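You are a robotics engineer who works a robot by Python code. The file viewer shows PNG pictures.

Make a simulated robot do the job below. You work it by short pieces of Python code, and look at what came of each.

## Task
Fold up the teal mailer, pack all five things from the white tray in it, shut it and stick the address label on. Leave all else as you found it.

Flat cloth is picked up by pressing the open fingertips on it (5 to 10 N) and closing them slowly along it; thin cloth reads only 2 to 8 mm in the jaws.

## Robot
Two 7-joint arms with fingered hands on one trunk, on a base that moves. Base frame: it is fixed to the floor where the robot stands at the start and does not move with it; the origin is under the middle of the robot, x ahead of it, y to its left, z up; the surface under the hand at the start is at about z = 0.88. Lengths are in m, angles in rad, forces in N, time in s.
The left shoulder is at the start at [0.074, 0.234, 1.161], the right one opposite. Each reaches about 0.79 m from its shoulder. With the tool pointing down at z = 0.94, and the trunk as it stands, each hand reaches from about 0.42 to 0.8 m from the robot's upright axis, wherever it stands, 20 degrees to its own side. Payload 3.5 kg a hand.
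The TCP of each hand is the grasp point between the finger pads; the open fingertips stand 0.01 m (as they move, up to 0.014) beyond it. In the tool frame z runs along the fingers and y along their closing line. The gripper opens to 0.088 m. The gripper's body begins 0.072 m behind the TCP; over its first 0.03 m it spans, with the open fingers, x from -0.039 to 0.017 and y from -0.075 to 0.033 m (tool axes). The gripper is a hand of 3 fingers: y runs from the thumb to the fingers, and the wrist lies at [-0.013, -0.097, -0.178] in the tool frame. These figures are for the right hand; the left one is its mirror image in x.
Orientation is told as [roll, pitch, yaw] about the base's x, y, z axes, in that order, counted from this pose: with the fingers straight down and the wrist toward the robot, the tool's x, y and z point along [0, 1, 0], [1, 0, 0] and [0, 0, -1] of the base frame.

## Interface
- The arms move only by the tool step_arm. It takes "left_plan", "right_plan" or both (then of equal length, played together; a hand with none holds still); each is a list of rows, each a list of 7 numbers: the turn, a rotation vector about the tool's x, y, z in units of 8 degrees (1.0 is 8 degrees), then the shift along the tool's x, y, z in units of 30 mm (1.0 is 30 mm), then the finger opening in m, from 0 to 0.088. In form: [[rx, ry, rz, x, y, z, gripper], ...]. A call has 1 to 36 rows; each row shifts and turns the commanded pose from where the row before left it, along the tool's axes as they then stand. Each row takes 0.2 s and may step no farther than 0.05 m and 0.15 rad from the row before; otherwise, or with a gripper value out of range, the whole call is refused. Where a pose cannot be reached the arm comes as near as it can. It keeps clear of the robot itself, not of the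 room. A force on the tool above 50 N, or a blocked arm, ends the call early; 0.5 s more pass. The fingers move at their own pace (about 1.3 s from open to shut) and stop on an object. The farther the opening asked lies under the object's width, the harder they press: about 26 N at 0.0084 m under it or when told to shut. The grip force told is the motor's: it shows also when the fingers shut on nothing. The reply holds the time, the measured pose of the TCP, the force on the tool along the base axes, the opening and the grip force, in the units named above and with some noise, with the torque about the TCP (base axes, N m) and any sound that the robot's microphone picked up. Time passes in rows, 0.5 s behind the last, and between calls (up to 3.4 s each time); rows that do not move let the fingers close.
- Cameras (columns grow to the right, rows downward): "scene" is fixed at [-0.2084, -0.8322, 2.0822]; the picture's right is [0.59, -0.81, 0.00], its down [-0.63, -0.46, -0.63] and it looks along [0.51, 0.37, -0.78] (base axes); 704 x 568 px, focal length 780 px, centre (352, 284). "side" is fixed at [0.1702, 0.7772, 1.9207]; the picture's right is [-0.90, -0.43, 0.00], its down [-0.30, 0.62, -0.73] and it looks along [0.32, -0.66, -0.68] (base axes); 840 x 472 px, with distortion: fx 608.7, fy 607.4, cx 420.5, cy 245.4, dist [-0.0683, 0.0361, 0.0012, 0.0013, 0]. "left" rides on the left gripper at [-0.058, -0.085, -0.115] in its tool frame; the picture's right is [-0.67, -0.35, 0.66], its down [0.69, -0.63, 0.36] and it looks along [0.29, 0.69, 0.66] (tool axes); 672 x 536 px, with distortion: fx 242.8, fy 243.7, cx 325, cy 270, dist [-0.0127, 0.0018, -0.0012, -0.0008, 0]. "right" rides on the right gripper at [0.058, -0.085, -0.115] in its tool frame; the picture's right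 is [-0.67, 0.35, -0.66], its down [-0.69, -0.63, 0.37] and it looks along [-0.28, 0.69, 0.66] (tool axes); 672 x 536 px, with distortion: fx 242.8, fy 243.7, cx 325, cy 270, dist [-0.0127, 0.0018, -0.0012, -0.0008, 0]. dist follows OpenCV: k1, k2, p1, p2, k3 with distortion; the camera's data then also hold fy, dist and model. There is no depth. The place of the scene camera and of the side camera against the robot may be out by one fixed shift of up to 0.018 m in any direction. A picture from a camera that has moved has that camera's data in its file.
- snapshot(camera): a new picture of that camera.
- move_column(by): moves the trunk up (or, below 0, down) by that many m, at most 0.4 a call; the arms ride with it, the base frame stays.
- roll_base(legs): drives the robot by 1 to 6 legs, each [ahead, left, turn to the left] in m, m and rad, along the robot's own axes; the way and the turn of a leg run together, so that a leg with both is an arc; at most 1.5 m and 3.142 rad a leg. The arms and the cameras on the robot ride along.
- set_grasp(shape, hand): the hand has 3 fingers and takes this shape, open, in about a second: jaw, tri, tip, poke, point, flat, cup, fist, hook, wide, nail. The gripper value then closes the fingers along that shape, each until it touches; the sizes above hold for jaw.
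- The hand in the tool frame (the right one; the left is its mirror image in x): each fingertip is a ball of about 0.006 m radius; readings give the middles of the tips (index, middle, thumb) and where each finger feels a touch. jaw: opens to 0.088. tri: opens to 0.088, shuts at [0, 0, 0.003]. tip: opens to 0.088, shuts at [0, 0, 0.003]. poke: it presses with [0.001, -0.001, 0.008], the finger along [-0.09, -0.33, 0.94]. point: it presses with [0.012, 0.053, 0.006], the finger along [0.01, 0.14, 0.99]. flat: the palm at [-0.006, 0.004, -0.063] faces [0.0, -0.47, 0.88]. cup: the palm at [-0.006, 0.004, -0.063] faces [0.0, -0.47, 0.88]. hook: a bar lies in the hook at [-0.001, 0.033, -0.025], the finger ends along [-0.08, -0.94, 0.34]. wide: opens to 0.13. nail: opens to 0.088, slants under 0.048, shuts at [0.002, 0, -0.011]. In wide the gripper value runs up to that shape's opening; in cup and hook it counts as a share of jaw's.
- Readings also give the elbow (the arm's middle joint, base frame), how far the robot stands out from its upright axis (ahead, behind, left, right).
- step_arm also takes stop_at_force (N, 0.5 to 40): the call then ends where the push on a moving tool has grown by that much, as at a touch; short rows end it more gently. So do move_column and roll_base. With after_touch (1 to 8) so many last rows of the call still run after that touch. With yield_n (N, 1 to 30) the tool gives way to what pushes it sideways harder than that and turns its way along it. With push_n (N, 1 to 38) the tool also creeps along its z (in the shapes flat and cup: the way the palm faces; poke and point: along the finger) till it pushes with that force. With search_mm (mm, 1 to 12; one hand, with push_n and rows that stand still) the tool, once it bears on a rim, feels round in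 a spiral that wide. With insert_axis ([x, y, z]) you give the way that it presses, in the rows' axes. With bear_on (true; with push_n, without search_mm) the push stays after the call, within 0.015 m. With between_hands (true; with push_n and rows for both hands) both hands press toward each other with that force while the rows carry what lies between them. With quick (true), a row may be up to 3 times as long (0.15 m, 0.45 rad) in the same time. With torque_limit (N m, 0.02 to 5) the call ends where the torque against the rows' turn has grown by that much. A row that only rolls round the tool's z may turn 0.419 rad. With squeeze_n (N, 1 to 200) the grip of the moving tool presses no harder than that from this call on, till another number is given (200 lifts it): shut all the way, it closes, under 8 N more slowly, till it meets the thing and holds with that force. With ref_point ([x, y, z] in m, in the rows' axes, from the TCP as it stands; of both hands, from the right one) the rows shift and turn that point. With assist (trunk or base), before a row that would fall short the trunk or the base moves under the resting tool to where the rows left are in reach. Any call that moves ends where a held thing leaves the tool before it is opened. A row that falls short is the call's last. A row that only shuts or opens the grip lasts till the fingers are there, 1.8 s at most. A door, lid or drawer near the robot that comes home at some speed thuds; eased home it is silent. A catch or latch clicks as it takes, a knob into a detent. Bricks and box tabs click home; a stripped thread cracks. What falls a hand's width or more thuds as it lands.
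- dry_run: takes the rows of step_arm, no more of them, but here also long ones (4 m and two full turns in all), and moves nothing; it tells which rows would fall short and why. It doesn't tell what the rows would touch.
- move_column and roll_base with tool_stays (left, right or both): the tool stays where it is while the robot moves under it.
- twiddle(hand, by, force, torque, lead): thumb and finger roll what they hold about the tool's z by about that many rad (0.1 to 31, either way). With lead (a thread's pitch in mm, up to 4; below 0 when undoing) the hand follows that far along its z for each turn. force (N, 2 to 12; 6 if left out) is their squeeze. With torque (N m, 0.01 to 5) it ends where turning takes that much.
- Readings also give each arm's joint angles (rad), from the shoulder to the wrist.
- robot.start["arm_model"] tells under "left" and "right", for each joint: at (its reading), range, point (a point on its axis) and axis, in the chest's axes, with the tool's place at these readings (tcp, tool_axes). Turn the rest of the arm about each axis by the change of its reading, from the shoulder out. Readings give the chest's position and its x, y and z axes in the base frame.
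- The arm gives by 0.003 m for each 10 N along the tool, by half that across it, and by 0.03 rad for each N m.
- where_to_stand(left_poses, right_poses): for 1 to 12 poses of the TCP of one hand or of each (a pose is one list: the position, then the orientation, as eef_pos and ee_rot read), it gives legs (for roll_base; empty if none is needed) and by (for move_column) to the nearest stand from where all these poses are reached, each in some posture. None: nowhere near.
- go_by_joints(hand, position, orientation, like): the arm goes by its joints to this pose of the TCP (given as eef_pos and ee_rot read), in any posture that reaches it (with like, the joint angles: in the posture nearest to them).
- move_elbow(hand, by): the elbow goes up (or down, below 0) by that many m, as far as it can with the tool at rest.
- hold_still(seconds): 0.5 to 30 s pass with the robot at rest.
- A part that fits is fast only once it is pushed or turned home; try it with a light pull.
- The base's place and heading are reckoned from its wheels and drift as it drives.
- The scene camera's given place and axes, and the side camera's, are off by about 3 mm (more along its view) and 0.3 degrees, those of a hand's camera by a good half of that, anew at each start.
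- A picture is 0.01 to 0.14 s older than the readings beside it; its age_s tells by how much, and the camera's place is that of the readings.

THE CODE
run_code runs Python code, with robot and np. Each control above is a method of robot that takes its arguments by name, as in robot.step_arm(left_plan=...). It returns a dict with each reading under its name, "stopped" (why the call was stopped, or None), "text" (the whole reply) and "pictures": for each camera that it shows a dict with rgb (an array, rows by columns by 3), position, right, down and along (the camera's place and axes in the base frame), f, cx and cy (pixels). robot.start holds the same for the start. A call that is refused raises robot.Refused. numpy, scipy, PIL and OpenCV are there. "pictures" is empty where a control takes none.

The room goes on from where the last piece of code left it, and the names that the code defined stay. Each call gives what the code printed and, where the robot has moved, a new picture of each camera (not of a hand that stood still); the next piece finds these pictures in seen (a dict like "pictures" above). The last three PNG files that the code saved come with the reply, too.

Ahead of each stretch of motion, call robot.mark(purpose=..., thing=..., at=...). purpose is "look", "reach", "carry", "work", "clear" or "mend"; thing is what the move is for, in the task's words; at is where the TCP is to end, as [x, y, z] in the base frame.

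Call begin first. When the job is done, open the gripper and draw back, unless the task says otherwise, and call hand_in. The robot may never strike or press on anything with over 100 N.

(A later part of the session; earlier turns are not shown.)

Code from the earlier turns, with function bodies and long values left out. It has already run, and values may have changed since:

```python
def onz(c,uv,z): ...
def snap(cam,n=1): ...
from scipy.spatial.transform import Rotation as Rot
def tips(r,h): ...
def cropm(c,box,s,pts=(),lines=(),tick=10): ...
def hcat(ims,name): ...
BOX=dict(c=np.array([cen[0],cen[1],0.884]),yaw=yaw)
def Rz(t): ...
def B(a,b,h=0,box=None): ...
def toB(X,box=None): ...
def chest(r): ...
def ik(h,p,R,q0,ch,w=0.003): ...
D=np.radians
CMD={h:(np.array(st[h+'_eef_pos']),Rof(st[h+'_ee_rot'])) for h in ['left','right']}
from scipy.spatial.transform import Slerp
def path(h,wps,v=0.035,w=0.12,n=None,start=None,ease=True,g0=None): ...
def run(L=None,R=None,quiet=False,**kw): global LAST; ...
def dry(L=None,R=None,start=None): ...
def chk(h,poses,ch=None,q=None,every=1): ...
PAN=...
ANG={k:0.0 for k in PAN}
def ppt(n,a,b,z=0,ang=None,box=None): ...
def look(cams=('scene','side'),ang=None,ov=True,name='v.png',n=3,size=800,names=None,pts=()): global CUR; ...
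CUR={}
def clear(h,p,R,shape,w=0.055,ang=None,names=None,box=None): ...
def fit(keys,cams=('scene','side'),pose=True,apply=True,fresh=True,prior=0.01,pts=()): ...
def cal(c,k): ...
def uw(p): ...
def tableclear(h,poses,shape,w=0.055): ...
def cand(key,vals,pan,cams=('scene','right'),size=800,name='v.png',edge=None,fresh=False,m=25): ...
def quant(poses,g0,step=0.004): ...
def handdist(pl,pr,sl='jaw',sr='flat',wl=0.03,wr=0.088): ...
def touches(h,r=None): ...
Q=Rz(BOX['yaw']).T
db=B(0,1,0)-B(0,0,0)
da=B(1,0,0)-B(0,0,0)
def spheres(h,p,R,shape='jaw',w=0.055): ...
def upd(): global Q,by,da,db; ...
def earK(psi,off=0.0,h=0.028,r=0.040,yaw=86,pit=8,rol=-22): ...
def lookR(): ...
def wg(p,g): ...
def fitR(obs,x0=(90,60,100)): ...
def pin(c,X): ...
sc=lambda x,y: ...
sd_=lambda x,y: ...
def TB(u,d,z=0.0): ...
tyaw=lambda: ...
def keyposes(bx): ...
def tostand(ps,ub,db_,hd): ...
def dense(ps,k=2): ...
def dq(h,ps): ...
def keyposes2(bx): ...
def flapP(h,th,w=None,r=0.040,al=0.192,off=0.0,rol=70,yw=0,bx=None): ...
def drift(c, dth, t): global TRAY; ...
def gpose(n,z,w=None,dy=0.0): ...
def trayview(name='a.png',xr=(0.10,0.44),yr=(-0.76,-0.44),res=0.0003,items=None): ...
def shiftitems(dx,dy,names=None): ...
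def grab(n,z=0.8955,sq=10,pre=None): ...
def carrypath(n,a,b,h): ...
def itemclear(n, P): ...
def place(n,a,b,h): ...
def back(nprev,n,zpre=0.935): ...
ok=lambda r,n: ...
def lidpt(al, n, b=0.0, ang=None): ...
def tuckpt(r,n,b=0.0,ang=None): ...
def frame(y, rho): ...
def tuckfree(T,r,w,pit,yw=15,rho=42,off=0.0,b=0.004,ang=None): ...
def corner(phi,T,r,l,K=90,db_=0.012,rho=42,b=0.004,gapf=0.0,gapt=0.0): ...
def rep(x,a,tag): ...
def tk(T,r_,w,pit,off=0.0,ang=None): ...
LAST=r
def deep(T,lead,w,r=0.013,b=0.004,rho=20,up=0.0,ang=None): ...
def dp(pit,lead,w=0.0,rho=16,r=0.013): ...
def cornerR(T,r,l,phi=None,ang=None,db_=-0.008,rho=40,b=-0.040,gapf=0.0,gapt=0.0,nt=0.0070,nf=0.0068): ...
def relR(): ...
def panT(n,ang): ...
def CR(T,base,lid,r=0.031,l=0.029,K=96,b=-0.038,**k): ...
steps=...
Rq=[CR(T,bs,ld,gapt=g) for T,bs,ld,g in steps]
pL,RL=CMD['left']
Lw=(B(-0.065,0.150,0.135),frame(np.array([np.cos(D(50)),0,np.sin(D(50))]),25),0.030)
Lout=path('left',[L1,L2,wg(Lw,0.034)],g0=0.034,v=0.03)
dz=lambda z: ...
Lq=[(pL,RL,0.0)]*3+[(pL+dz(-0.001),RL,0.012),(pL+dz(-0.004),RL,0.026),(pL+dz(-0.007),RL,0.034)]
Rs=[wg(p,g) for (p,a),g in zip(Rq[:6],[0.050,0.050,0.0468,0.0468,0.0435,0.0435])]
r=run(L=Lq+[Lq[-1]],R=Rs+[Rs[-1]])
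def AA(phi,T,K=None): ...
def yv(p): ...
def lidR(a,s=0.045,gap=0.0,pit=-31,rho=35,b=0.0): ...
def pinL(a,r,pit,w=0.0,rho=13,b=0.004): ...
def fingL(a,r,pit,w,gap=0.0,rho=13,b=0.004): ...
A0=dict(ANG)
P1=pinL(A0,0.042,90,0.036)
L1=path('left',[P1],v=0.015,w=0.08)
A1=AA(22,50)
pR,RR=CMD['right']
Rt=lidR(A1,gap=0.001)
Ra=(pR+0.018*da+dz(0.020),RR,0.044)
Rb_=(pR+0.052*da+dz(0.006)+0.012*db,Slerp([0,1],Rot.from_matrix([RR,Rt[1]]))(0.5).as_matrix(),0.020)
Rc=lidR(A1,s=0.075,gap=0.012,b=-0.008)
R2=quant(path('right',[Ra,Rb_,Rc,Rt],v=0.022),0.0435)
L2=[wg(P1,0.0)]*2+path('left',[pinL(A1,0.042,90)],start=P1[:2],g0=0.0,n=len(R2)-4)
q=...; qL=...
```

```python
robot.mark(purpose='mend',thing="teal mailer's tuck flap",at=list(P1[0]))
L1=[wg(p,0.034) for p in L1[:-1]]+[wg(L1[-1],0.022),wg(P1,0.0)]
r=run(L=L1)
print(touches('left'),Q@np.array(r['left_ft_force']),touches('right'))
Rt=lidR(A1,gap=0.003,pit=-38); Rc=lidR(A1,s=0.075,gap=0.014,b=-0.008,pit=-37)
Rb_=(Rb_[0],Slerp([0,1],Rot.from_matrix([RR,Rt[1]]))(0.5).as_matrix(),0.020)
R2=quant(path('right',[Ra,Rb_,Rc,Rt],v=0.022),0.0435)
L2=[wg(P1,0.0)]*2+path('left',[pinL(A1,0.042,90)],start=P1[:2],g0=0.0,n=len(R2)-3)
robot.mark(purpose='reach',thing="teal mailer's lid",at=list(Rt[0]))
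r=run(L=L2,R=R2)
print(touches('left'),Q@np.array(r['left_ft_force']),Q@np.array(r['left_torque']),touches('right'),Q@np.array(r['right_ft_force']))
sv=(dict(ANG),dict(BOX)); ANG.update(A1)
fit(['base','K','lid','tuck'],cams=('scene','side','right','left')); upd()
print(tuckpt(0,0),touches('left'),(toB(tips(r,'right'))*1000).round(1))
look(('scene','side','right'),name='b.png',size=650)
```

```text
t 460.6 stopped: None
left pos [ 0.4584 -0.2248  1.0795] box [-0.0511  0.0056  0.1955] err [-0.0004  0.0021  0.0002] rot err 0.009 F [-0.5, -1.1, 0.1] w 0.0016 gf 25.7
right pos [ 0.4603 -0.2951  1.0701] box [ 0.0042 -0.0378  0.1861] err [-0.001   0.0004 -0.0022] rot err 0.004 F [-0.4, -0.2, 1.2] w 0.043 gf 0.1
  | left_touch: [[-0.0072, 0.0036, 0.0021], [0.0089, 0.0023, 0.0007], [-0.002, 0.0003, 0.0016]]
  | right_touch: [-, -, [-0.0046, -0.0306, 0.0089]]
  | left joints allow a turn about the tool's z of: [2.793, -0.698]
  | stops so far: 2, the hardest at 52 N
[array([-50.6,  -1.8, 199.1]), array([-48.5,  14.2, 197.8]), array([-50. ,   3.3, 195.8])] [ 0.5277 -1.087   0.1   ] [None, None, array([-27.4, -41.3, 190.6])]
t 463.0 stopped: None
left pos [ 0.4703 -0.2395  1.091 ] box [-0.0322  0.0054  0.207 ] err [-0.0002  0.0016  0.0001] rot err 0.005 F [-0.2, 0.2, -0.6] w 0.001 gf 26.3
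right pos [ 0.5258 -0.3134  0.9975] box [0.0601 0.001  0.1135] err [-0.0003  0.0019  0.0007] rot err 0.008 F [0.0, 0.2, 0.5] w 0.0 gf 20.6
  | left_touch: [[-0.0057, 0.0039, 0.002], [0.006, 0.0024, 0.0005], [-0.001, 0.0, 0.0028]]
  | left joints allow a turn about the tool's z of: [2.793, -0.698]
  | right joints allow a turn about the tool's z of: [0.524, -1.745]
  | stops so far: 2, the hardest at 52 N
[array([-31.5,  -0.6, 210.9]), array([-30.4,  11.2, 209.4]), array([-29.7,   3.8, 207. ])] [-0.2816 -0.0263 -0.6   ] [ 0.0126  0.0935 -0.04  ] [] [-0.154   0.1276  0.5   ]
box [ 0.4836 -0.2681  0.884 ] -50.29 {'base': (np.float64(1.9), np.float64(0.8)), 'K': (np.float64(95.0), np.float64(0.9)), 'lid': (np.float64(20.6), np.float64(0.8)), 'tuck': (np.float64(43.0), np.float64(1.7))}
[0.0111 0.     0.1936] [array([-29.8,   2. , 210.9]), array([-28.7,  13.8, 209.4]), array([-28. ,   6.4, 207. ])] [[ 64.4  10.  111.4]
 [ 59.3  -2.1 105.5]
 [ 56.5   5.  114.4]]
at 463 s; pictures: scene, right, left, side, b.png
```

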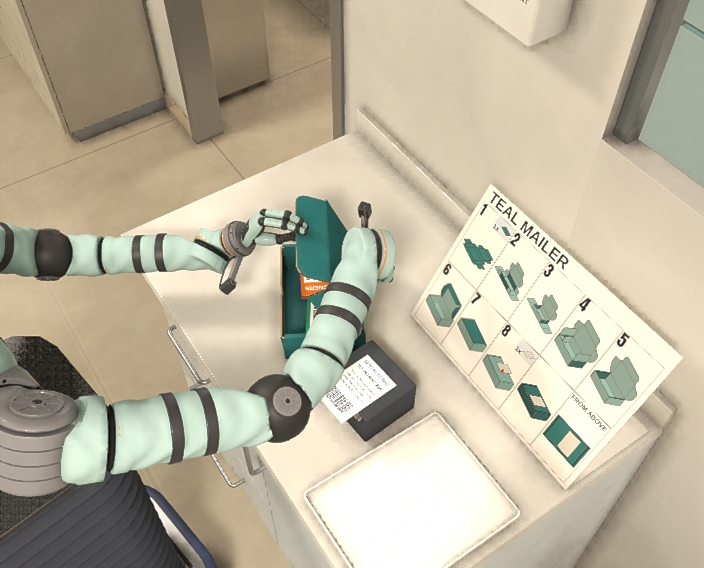

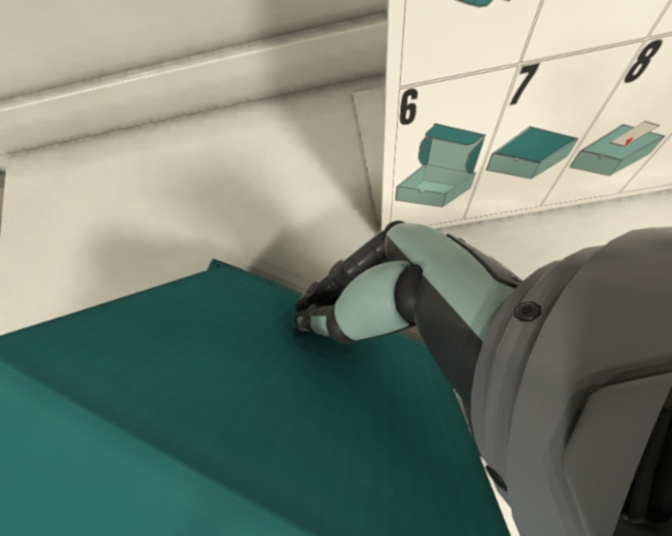

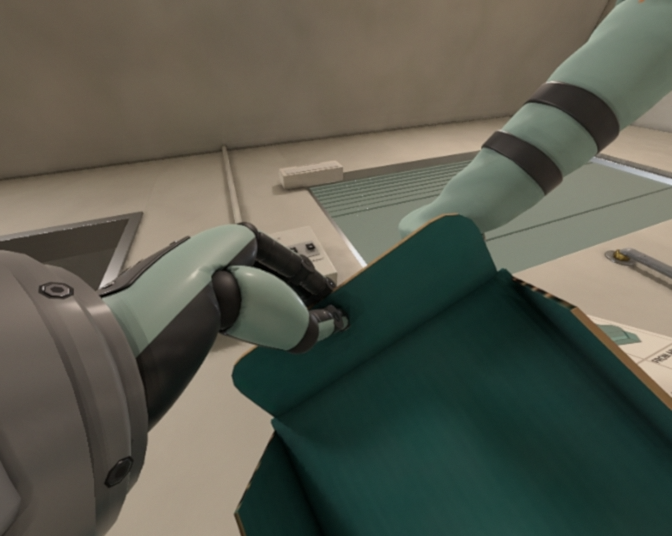

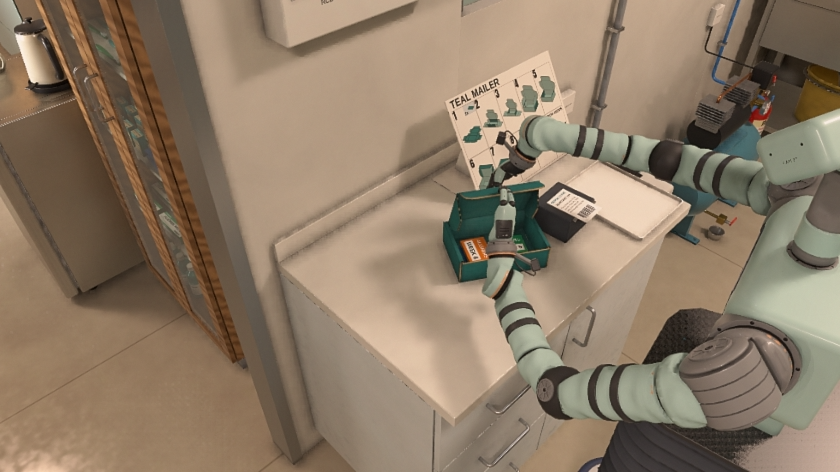

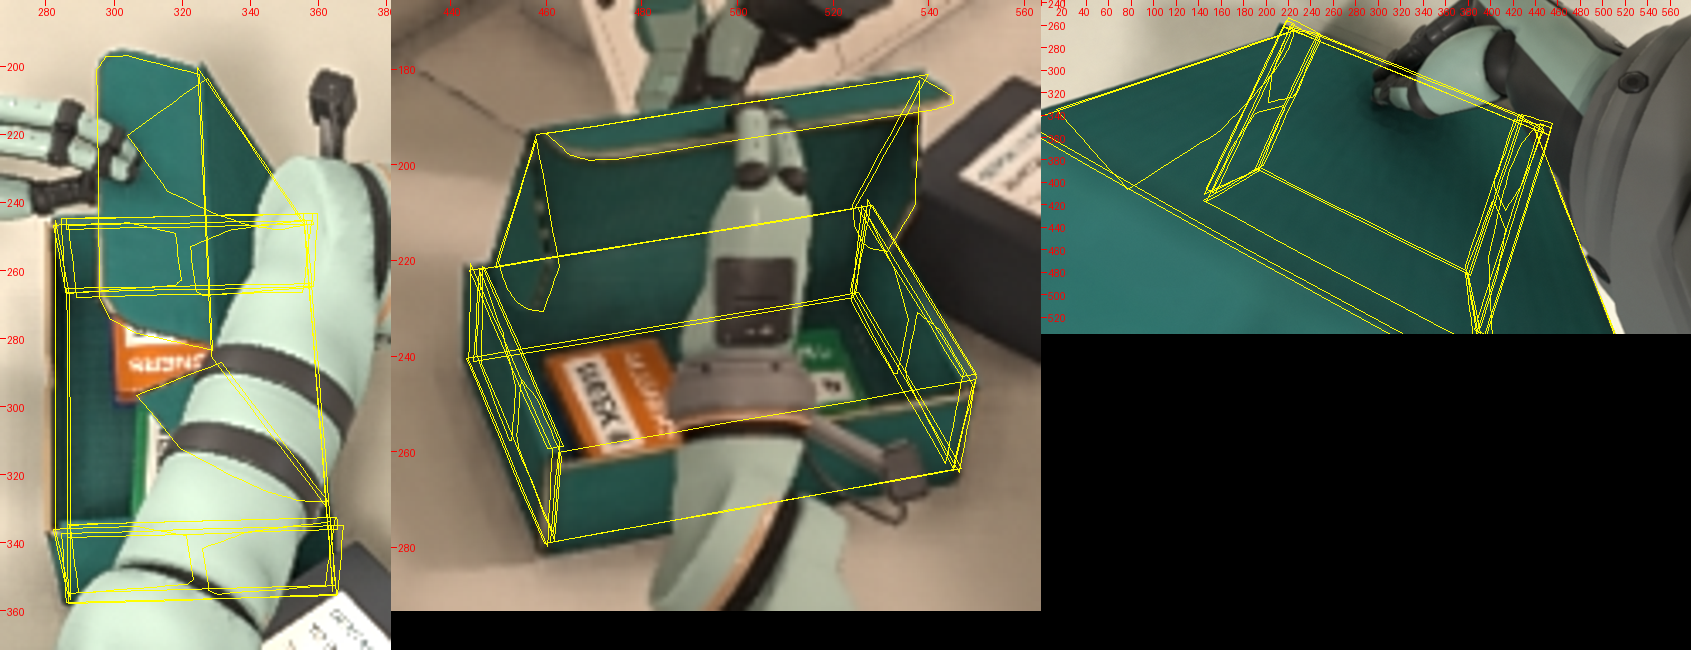

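```python
ANG.update(A1); BOX.update(sv[1])
fit(['K','lid','tuck'],cams=('scene','side','right','left'),fresh=False); upd()
M=np.linalg.inv(panT('tuck',ANG)); print('L touch in tuck frame',[((M@np.r_[t/1000,1])[:3]*1000-[278,0,-1.5]).round(1) for t in touches('left')])
M=np.linalg.inv(panT('lid',ANG)); print('R tips in lid frame',[((M@np.r_[t,1])[:3]*1000-[138,0,-1.5]).round(1) for t in toB(tips(r,'right'))])
c=cal(snap('side',6),'side'); 
for uv in [(522.5,233.5),(527,247),(482.5,236.5),(460,240),(468,259)]: print(uv,(toB(onz(c,uv,0.910))*1000).round(0))
cb=dict(c); cb['rgb']=np.clip(255*(c['rgb']/255.)**0.55,0,255).astype(np.uint8)
Ls=[np.array([B(a_,b_,h_) for a_,b_ in [(-.055,-.082),(.055,-.082),(.055,.095),(-.055,.095),(-.055,-.082)]]) for h_ in (0.013,0.026)]
hcat([cropm(cb,(440,200,560,290),10,lines=Ls,tick=10)],'a.png')
```

```text
box [ 0.4848 -0.2693  0.884 ] -50.41 {'K': (np.float64(93.9), np.float64(0.4)), 'lid': (np.float64(20.3), np.float64(0.7)), 'tuck': (np.float64(41.8), np.float64(1.3))}
L touch in tuck frame [array([44.3,  1.8,  0.2]), array([42.7, 13.6,  1.1]), array([41.1,  6.2,  3. ])]
R tips in lid frame [array([ 43.6,  10. , -15.5]), array([40.3, -2.1, -8.4]), array([49.5,  5. , -9.4])]
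(522.5, 233.5) [ 21. -79.  26.]
(527, 247) [-28. -72.  26.]
(482.5, 236.5) [33. 20. 26.]
(460, 240) [34. 77. 26.]
(468, 259) [-34.  77.  26.]
at 463 s; pictures: a.png
```

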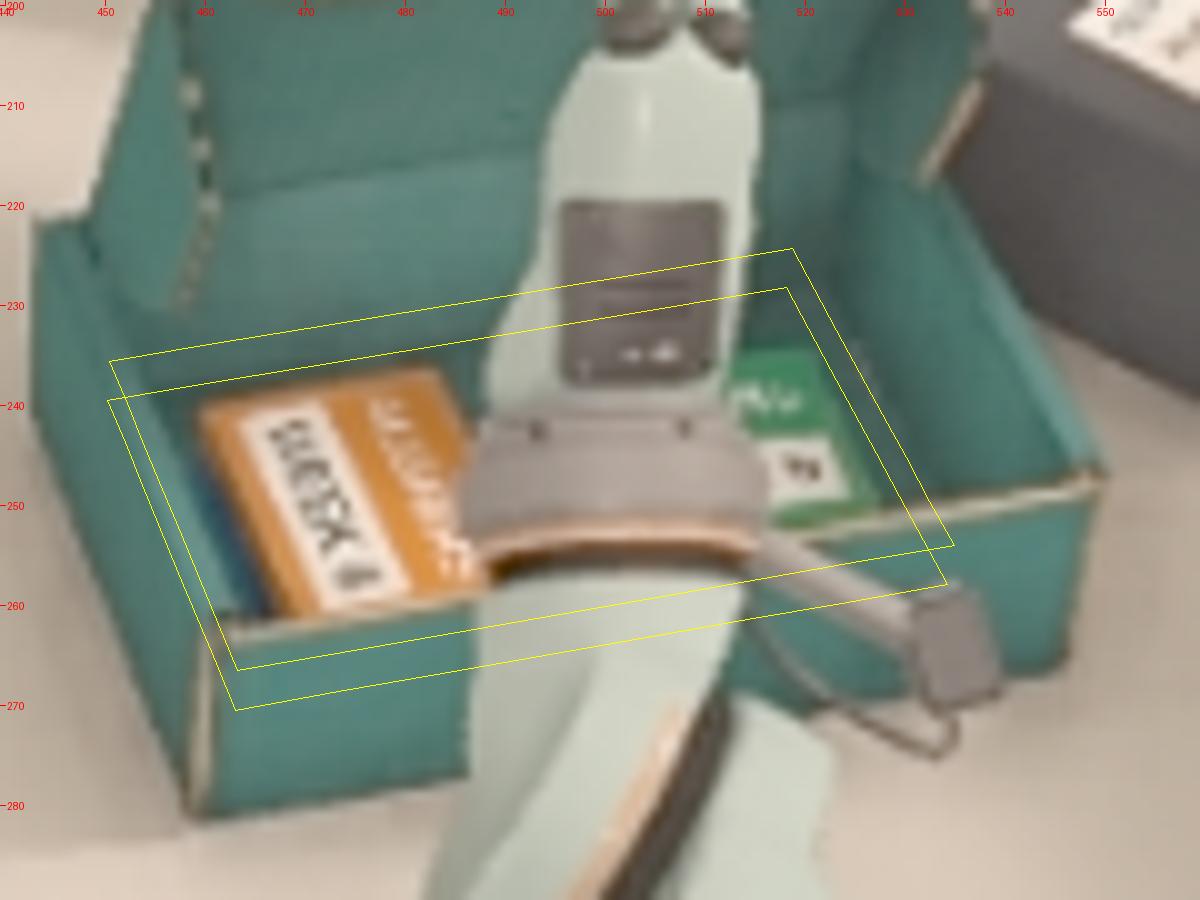

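```python
ph0=ANG['K']+ANG['lid']-90
offL=CMD['left'][0]-pinL(ANG,0.0425,90)[0]; print(ph0,Q@offL*1000)
seq=[]
for T in (45,51,58,65,72,78,83,86):
    p=pinL(AA(ph0-0.7*min(1,(T-42)/20),T),0.0425,90); seq.append((p[0]+offL,p[1],0.0))
robot.mark(purpose='work',thing="teal mailer's tuck flap",at=list(seq[-1][0]))
r=run(L=seq+[seq[-1]]*2,R=[wg(CMD['right'],0.0)])
print(touches('left'),Q@np.array(r['left_mean force']),Q@np.array(r['left_torque']),touches('right'),Q@np.array(r['right_mean force']))
sv=(dict(ANG),dict(BOX)); ANG.update(AA(ph0-0.7,84))
fit(['K','lid','tuck'],cams=('scene','side','right','left')); upd()
def rel():
    M=np.linalg.inv(panT('tuck',ANG)); print('L tips in tuck frame',[((M@np.r_[t,1])[:3]*1000-[278,0,-1.5]).round(1) for t in toB(tips(LAST,'left'))])
    M=np.linalg.inv(panT('lid',ANG)); print('R tips in lid frame',[((M@np.r_[t,1])[:3]*1000-[138,0,-1.5]).round(1) for t in toB(tips(LAST,'right'))])
rel()
look(('scene','side','left'),name='b.png',size=650)
```

```text
24.184404581242774 [ 1.3275  2.4219 -2.4107]
t 465.9 stopped: None
left pos [ 0.4677 -0.2382  1.064 ] box [-0.0348  0.0067  0.18  ] err [-0.003   0.0031  0.0038] rot err 0.013 F [-4.5, 1.1, 7.9] w 0.0 gf 25.9
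right pos [ 0.5254 -0.3136  0.9971] box [0.06   0.0031 0.1131] err [-0.0007  0.0017  0.0003] rot err 0.008 F [0.8, -0.9, -0.4] w 0.0 gf 25.5
  | left_mean force: [-4.49, 1.99, 7.24]
  | left_touch: [[-0.0044, 0.0016, 0.0034], [0.0144, 0.0044, 0.0064], [0.0007, -0.0004, 0.0011]]
  | right_mean force: [0.66, -0.76, 0.36]
  | left joints allow a turn about the tool's z of: [2.793, -0.698]
  | right joints allow a turn about the tool's z of: [0.524, -1.745]
  | stops so far: 2, the hardest at 52 N
[array([-32.5,   1.6, 181.6]), array([-25.5,  19.3, 184.5]), array([-33.6,   7.1, 179.6])] [-4.3949 -2.1921  7.24  ] [ 0.0891 -0.1904  0.01  ] [] [1.0063 0.0243 0.36  ]
box [ 0.4881 -0.2713  0.884 ] -51.13 {'K': (np.float64(94.6), np.float64(0.5)), 'lid': (np.float64(20.2), np.float64(0.7)), 'tuck': (np.float64(78.2), np.float64(0.9))}
L tips in tuck frame [array([43.9, -1.2, -3.3]), array([40.5, 16. , -3.7]), array([45.9,  4.5,  6.1])]
R tips in lid frame [array([ 49.3,   8. , -11.7]), array([42.5, -2.6, -7.9]), array([ 45.7,   2.1, -12.3])]
at 466 s; pictures: scene, left, side, b.png
```

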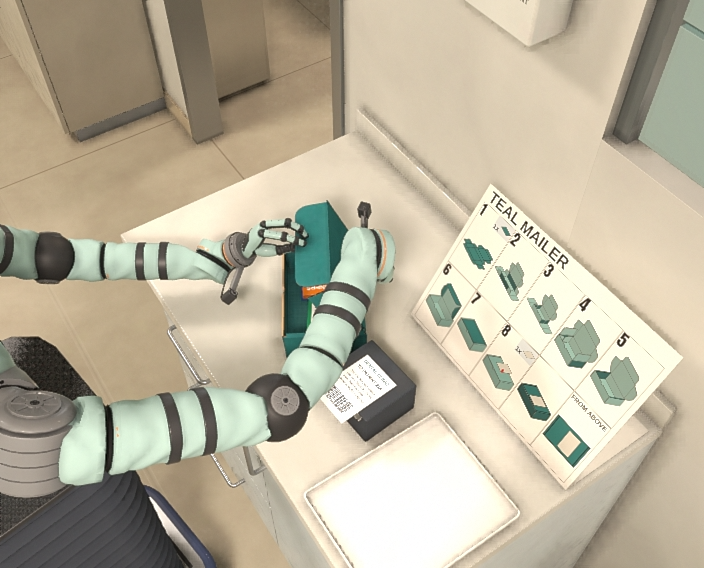

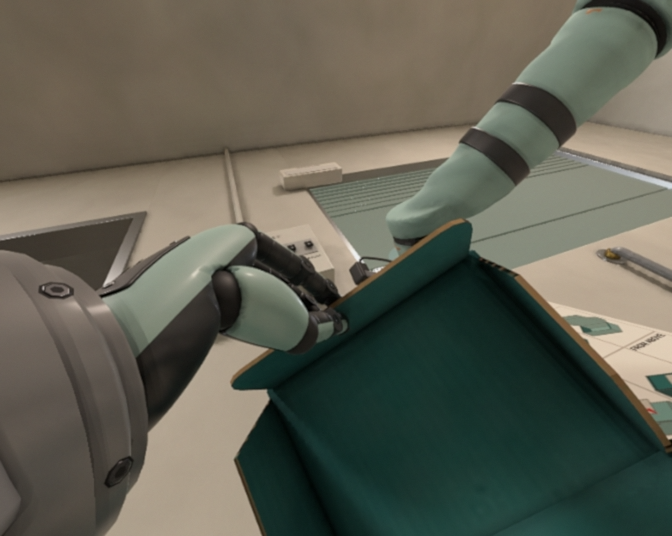

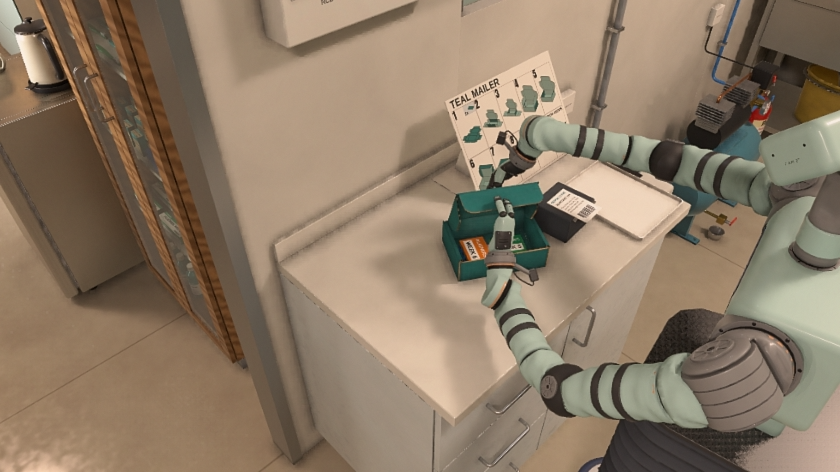

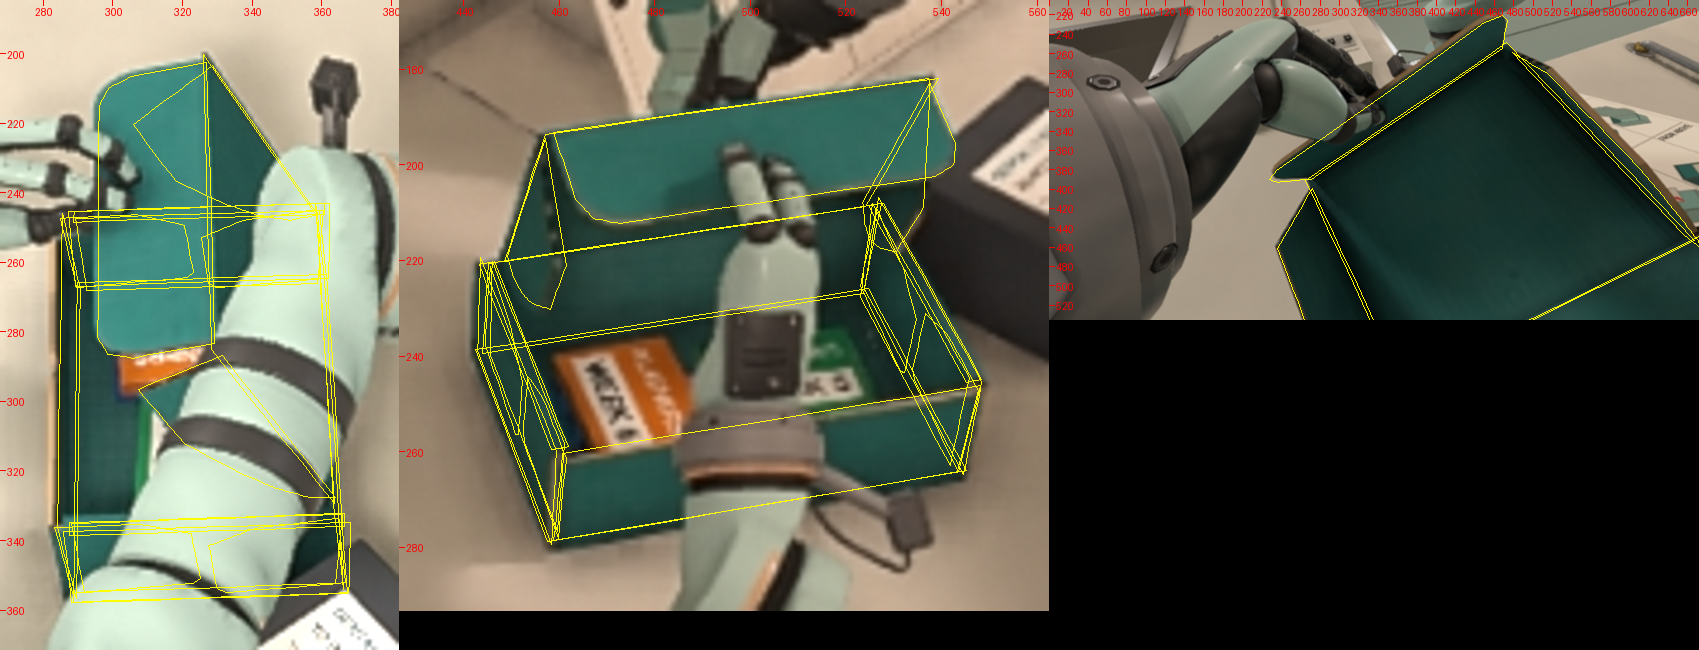

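```python
tab=[(25,84,.042,90,.004),(25,88,.042,88,.012),(25,92,.042,84,.020),(25,96,.042,78,.028),(25,100,.041,71,.036),(25.5,104,.040,64,.040),(27,107,.040,57,.040),(30,109,.039,51,.040),(34,110,.039,47,.040),(38,110,.039,45,.040),(42,110,.039,45,.040),(45,110,.039,45,.040),(46,110,.039,45,.040)]
Ls=[];Rs=[]
for phi,T,r_,pit,w in tab:
    a=AA(phi,T); p=fingL(a,r_,pit,w,gap=-0.0015); pr=lidR(a,pit=np.interp(phi,[25,70],[-38,-22]),gap=-0.0005); Ls.append(p); Rs.append(pr)
    c_,r2=spheres('left',p[0],p[1],'jaw',w); M=np.linalg.inv(panT('tuck',a)); l=(toB(c_[21:])@M[:3,:3].T+M[:3,3])*1000
    print(phi,T,(toB(p[0])*1000).round(0),(toB(pr[0])*1000).round(1),'thumb clr',(np.hypot(np.maximum(0,l[:,0]-335),l[:,2]+1.5)-1.5-r2[21:]*1000).min().round(1))
print((toB(CMD['left'][0])*1000).round(1),(toB(CMD['right'][0])*1000).round(1))
d_=dry(L=Ls,R=Rs)
if 'every row' in d_['text']:
    robot.mark(purpose='work',thing="teal mailer's lid and tuck flap",at=list(Ls[-1][0]))
    r=run(L=Ls+[Ls[-1]]*2,R=Rs)
    print(touches('left'),Q@np.array(r['left_mean force']),Q@np.array(r['left_torque']),touches('right'),Q@np.array(r['right_mean force']))
    sv=(dict(ANG),dict(BOX)); ANG.update(AA(46,108))
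    fit(['K','lid','tuck','F'],cams=('scene','side','right','left')); upd(); rel()
    look(('scene','side','left'),name='b.png',size=650)
```

```text
25 84 [-38.   5. 176.] [ 57.5   0.  111.2] thumb clr 0.2
25 88 [-38.   5. 170.] [ 57.5   0.  111.2] thumb clr 6.5
25 92 [-39.   5. 163.] [ 57.5   0.  111.2] thumb clr 11.5
25 96 [-40.   5. 157.] [ 57.5   0.  111.2] thumb clr 16.8
25 100 [-42.   5. 153.] [ 57.5   0.  111.2] thumb clr 22.5
25.5 104 [-44.   5. 150.] [ 57.1   0.  111.1] thumb clr 25.0
27 107 [-49.   5. 147.] [ 55.9   0.  110.8] thumb clr 25.5
30 109 [-54.   5. 144.] [ 53.6   0.  110.3] thumb clr 26.2
34 110 [-62.   5. 137.] [ 50.8  -0.  109.6] thumb clr 28.1
38 110 [-68.   5. 130.] [ 48.   -0.  108.6] thumb clr 29.7
42 110 [-73.   5. 122.] [ 45.2   0.  107.5] thumb clr 30.8
45 110 [-77.   5. 116.] [ 43.2   0.  106.6] thumb clr 31.7
46 110 [-78.   5. 114.] [ 42.5  -0.  106.2] thumb clr 32.0
[-34.2   5.3 176.2] [ 58.1   2.  112.8]
every row is in reach
left fingertips at the last pose, as now bent (base frame): [[0.44, -0.214, 1.001], [0.456, -0.206, 1.0], [0.44, -0.206, 0.994]]
right fingertips at the last pose, as now bent (base frame): [[0.517, -0.301, 0.991], [0.509, -0.307, 0.983], [0.514, -0.306, 0.987]]
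t 469.3 stopped: None
left pos [ 0.4424 -0.2065  0.9986] box [-0.0791  0.0051  0.1146] err [-0.0002  0.001   0.001 ] rot err 0.006 F [-3.0, 2.4, 2.6] w 0.0392 gf 0.1
right pos [ 0.5147 -0.3059  0.9893] box [ 0.0437 -0.001   0.1053] err [-0.0001 -0.0015 -0.0009] rot err 0.003 F [1.7, -1.5, 1.8] w 0.0 gf 26.0
  | left_mean force: [-3.02, 1.24, 2.84]
  | left_touch: [-, [0.0131, 0.0252, 0.0107], -]
  | right_mean force: [0.92, -1.11, 1.19]
  | left joints allow a turn about the tool's z of: [3.84, -0.873]
  | right joints allow a turn about the tool's z of: [0.873, -1.92]
  | stops so far: 2, the hardest at 52 N
[None, array([-51.9,  15.6, 123. ]), None] [-2.8607 -1.5731  2.84  ] [ 0.059  -0.0861 -0.05  ] [] [1.4416 0.0197 1.19  ]
box [ 0.4879 -0.2722  0.884 ] -51.42 {'K': (np.float64(93.9), np.float64(0.4)), 'lid': (np.float64(42.2), np.float64(0.4)), 'tuck': (np.float64(106.9), np.float64(3.5)), 'F': (np.float64(86.8), np.float64(1.6))}
L tips in tuck frame [array([39.1, -0.1, -7.9]), array([40.2, 15.1, -5.3]), array([ 89.5,   4.3, -24.4])]
R tips in lid frame [array([ 46.6,   5.4, -13.2]), array([40.9, -5.1, -7.6]), array([ 43. ,  -0.5, -12.8])]
at 469 s; pictures: scene, right, left, side, b.png
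```

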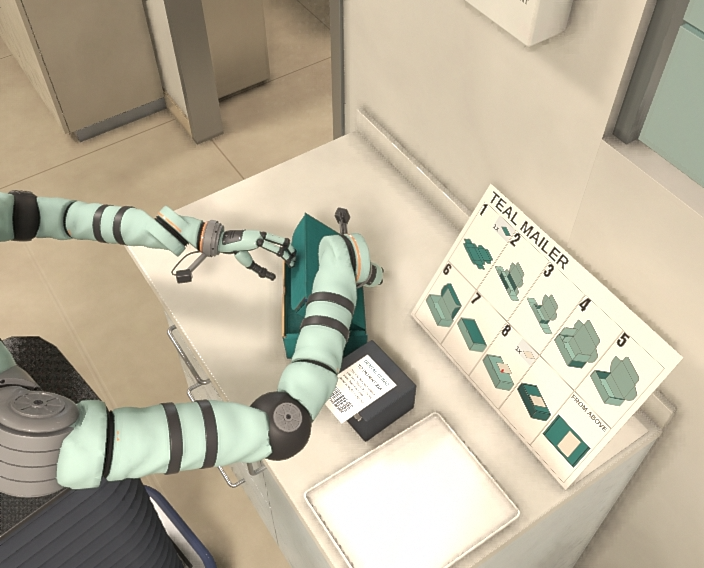

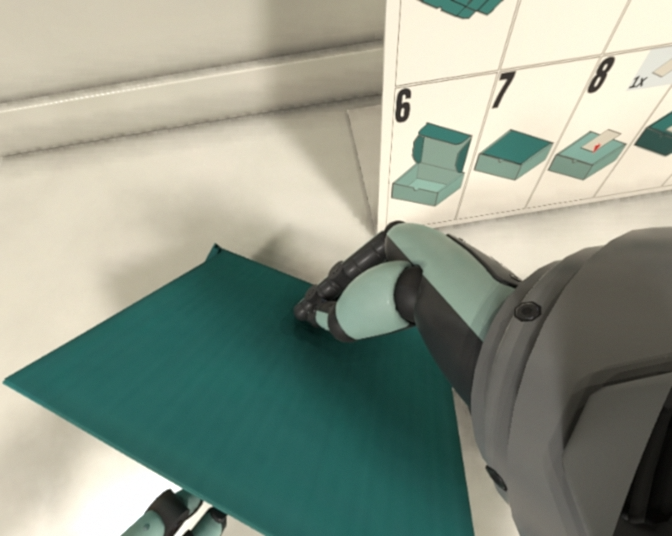

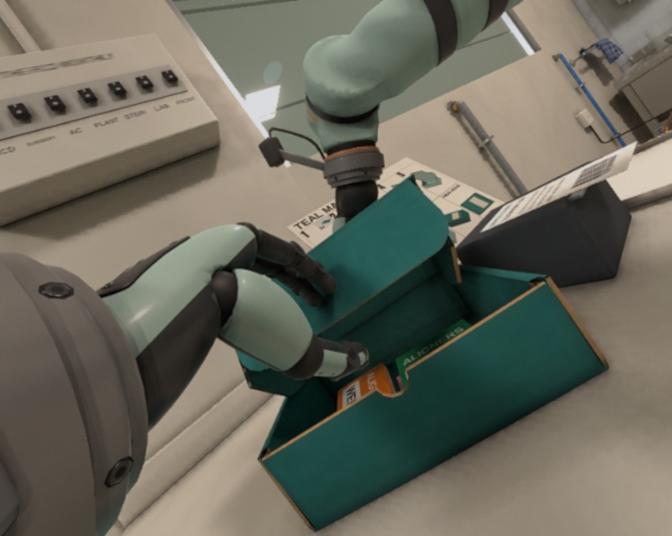

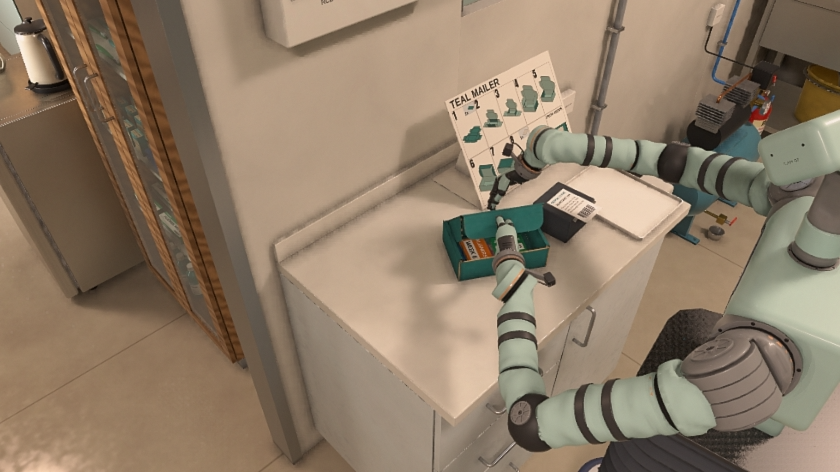

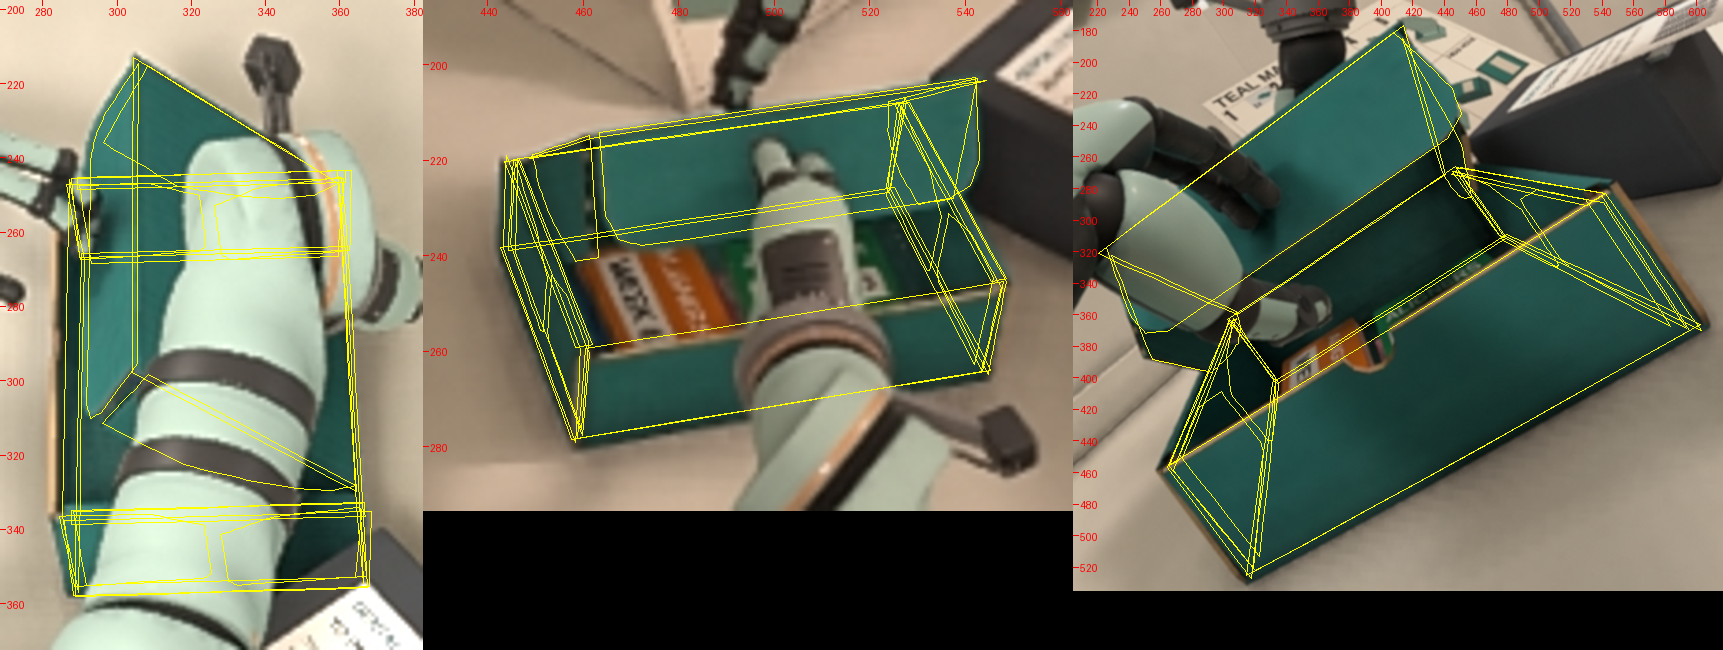

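```python
def gam(c,g=0.55):
    c=dict(c); c['rgb']=np.clip(255*(c['rgb']/255.)**g,0,255).astype(np.uint8); return c
cs=cal(snap('side',6),'side'); cl_=cal(snap('left',4),'left')
hcat([cropm(gam(cs),(435,200,485,265),12,tick=10),cropm(gam(cl_),(220,330,350,470),6,tick=20),cropm(gam(cl_),(410,200,560,330),5,tick=20)],'a.png')
CUR['side']=cs; CUR['left']=cl_
cand('dL',[84,88,92],['dL'],cams=('left','side'),size=750,name='b.png')
print(r['text'])
```

```text
time_s: 469.3
left_eef_pos: [0.4424, -0.2065, 0.9986]
left_ee_rot: [-0.231, -0.789, -0.886]
left_ft_force: [-3.0, 2.4, 2.6]
left_mean force: [-3.02, 1.24, 2.84]
left_torque: [-0.03, -0.1, -0.05]
left_grip_width: 0.0392
left_gripper_force: 0.1
left_shape: jaw
left_fingertips: [[-0.0049, 0.0261, 0.0041], [0.0105, 0.026, 0.0035], [-0.0003, -0.0269, 0.0028]]
left_touch: [-, [0.0131, 0.0252, 0.0107], -]
left_joint angles: [0.787, 0.464, -0.871, 1.583, 0.475, -0.286, 0.682]
left_elbow: [0.2301, 0.2298, 1.039]
right_eef_pos: [0.5147, -0.3059, 0.9893]
right_ee_rot: [0.609, 0.536, -0.893]
right_ft_force: [1.7, -1.5, 1.8]
right_mean force: [0.92, -1.11, 1.19]
right_torque: [-0.02, 0.02, 0.01]
right_grip_width: 0.0
right_gripper_force: 26.0
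right_shape: jaw
right_fingertips: [[0.0051, -0.0018, 0.0023], [-0.0074, 0.0024, 0.0018], [-0.0005, 0.0016, -0.0001]]
right_joint angles: [1.059, 0.702, -0.773, 1.253, 1.466, -1.393, 2.061]
right_elbow: [0.1474, -0.4583, 1.1391]
left joints allow a turn about the tool's z of: [3.84, -0.873]
right joints allow a turn about the tool's z of: [0.873, -1.92]
trunk travel left (down, up): [-0.308, 0.147]
robot x, y, heading: [-0.0853, -0.0429, -0.184]
stands out: [0.664, 0.256, 0.397, 0.445]
chest position: [-0.0896, -0.0384, 1.2325]
chest axes: [[0.9812, -0.1831, -0.0606], [0.1835, 0.983, 0.0003], [0.0595, -0.0114, 0.9982]]
stops so far: 2, the hardest at 52 N
at 469 s; pictures: b.png
```

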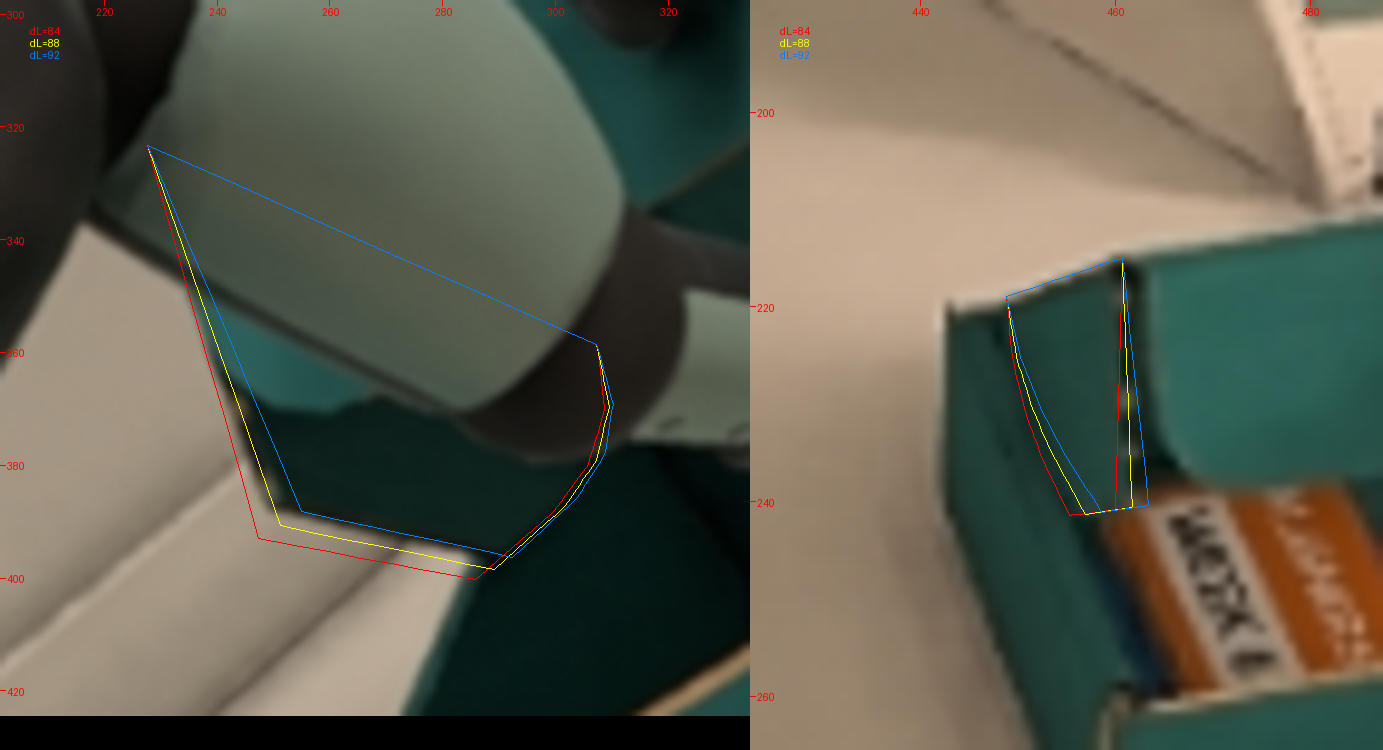

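View a.png

```text
The path a.png is not an absolute path, it should start with `/`. Maybe you meant /a.png?
```

```python
hcat([cropm(gam(cs),(435,200,485,265),11,tick=10),cropm(gam(cl_,0.45),(220,330,350,470),5,tick=20),cropm(gam(cl_),(410,200,560,330),4,tick=20)],'d.png')
for phi in (46,50,55,60):
    a=AA(phi,108); print(phi,[(toB(ppt('dL',x,y,-1.5,a))*1000).round(0).tolist() for x,y in PAN['dL'][3][2:6]])
```

```text
46 [[34.0, 97.0, 56.0], [13.0, 96.0, 59.0], [-17.0, 97.0, 68.0], [-53.0, 96.0, 103.0]]
50 [[34.0, 97.0, 54.0], [14.0, 97.0, 55.0], [-17.0, 96.0, 62.0], [-56.0, 96.0, 94.0]]
55 [[36.0, 96.0, 51.0], [15.0, 97.0, 51.0], [-17.0, 96.0, 55.0], [-58.0, 97.0, 83.0]]
60 [[37.0, 96.0, 48.0], [16.0, 96.0, 46.0], [-16.0, 96.0, 47.0], [-59.0, 96.0, 72.0]]
at 469 s; pictures: d.png
```

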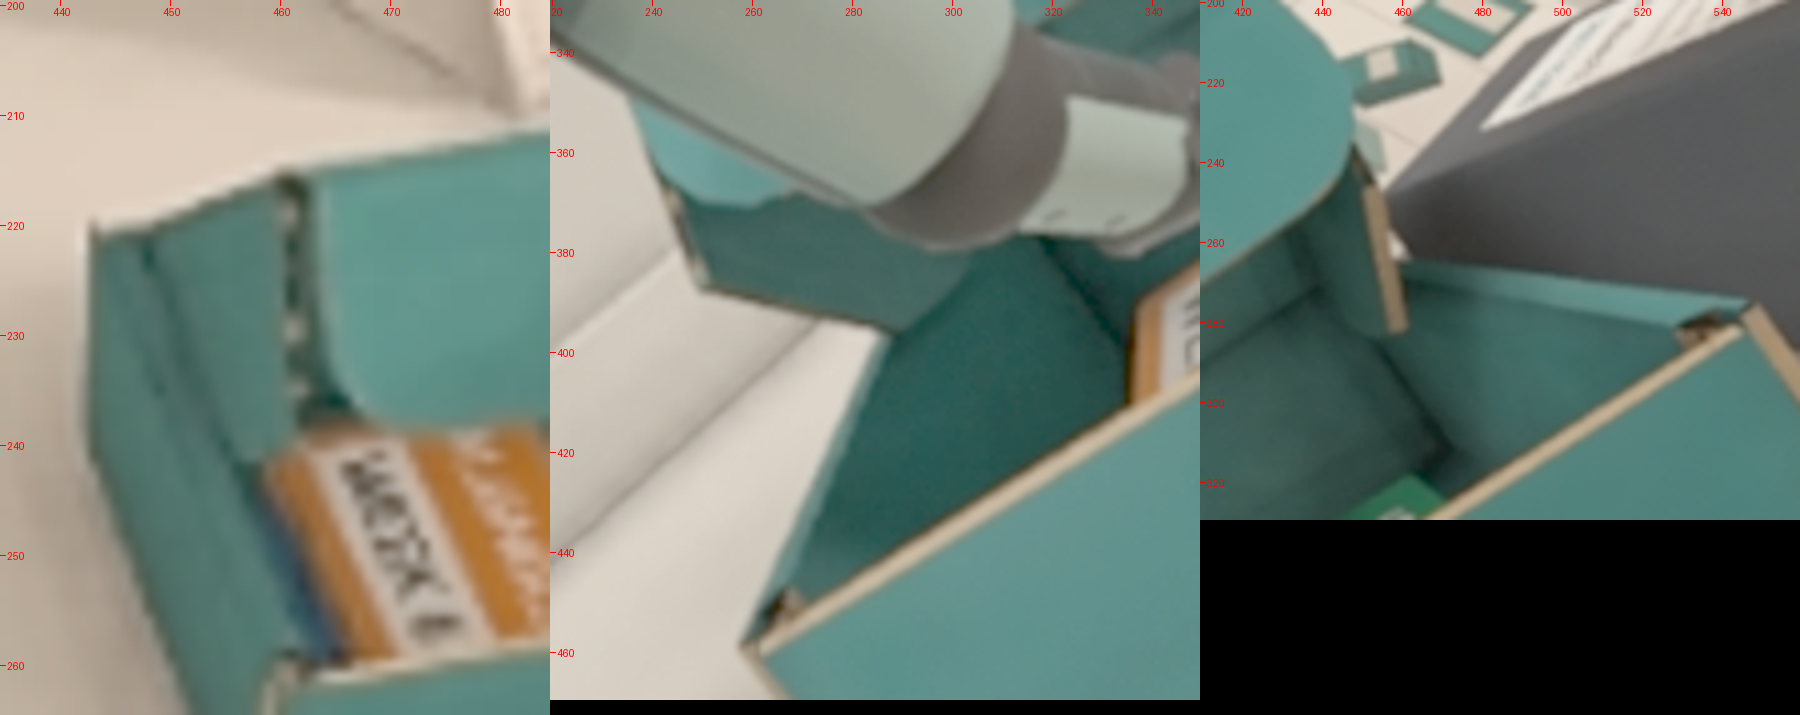

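```python
tab=[(48,111,.039),(52,112,.039),(56,112,.039),(60,112,.039),(63.5,112,.039),(66.5,112,.038),(69,112,.036),(71.5,111,.032),(73,110,.029)]
Ls=[];Rs=[]
for phi,T,r_ in tab:
    a=AA(phi,T); p=fingL(a,r_,45,0.040,gap=-0.0015); pr=lidR(a,pit=np.interp(phi,[25,70],[-38,-22]),gap=-0.0005); Ls.append(p); Rs.append(pr)
    print(phi,(toB(p[0])*1000).round(0),(tuckpt(0.056,0.0015,0,a)*1000).round(0),clear('left',p[0],p[1],'jaw',w=0.04,ang=a,names=['F']))
robot.mark(purpose='work',thing="teal mailer's lid and tuck flap",at=list(Ls[-1][0]))
r=run(L=Ls+[Ls[-1]]*2,R=Rs)
print(touches('left'),Q@np.array(r['left_mean force']),touches('right'),Q@np.array(r['right_mean force']))
sv=(dict(ANG),dict(BOX)); ANG.update(AA(73,107))
fit(['K','lid'],cams=('scene','side','right','left')); upd(); rel()
look(('scene','side','left'),name='b.png',size=650,ov=False)
```

```text
48 [-79.   5. 109.] [-59.   0. 107.] {'F': (24.9, 28)}
52 [-82.   5. 100.] [-61.   0.  98.] {'F': (21.1, 28)}
56 [-85.   5.  91.] [-63.   0.  89.] {'F': (20.2, 28)}
60 [-88.   5.  81.] [-64.   0.  80.] {'F': (21.7, 28)}
63.5 [-89.   5.  73.] [-65.   0.  72.] {'F': (18.1, 20)}
66.5 [-90.   5.  67.] [-65.   0.  65.] {'F': (12.0, 20)}
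69 [-91.   5.  63.] [-65.   0.  59.] {'F': (8.1, 20)}
71.5 [-92.   5.  61.] [-65.   0.  54.] {'F': (5.8, 20)}
73 [-93.   5.  61.] [-66.   0.  50.] {'F': (5.1, 20)}
t 471.7 stopped: None
left pos [ 0.4316 -0.1944  0.9443] box [-0.096   0.0045  0.0603] err [-0.0018  0.002  -0.0003] rot err 0.004 F [-3.1, 2.7, -0.1] w 0.0393 gf 0.0
right pos [ 0.5057 -0.2962  0.9778] box [ 0.0298 -0.001   0.0938] err [ 0.0004 -0.0022  0.0007] rot err 0.003 F [4.1, -2.0, 5.6] w 0.0 gf 26.0
  | left_mean force: [-3.13, 3.15, -0.41]
  | left_touch: [-, [0.011, 0.0409, -0.0007], -]
  | right_mean force: [3.66, -1.96, 5.28]
  | left joints allow a turn about the tool's z of: [3.84, -0.698]
  | right joints allow a turn about the tool's z of: [1.222, -0.873]
  | stops so far: 2, the hardest at 52 N
[None, array([-65.9,  15.5,  88. ]), None] [-4.4143 -0.4828 -0.41  ] [] [3.8145 1.6392 5.28  ]
box [ 0.4871 -0.2728  0.884 ] -51.17 {'K': (np.float64(93.6), np.float64(0.6)), 'lid': (np.float64(64.8), np.float64(0.7))}
L tips in tuck frame [array([41. ,  0.2, -8.9]), array([43.1, 14.1, -7.3]), array([ 81.3,   5. , -43.2])]
R tips in lid frame [array([ 46.6,   5.3, -13.9]), array([42.5, -5.2, -7.1]), array([ 43.2,  -0.7, -12.6])]
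at 472 s; pictures: scene, right, left, side, b.png
```

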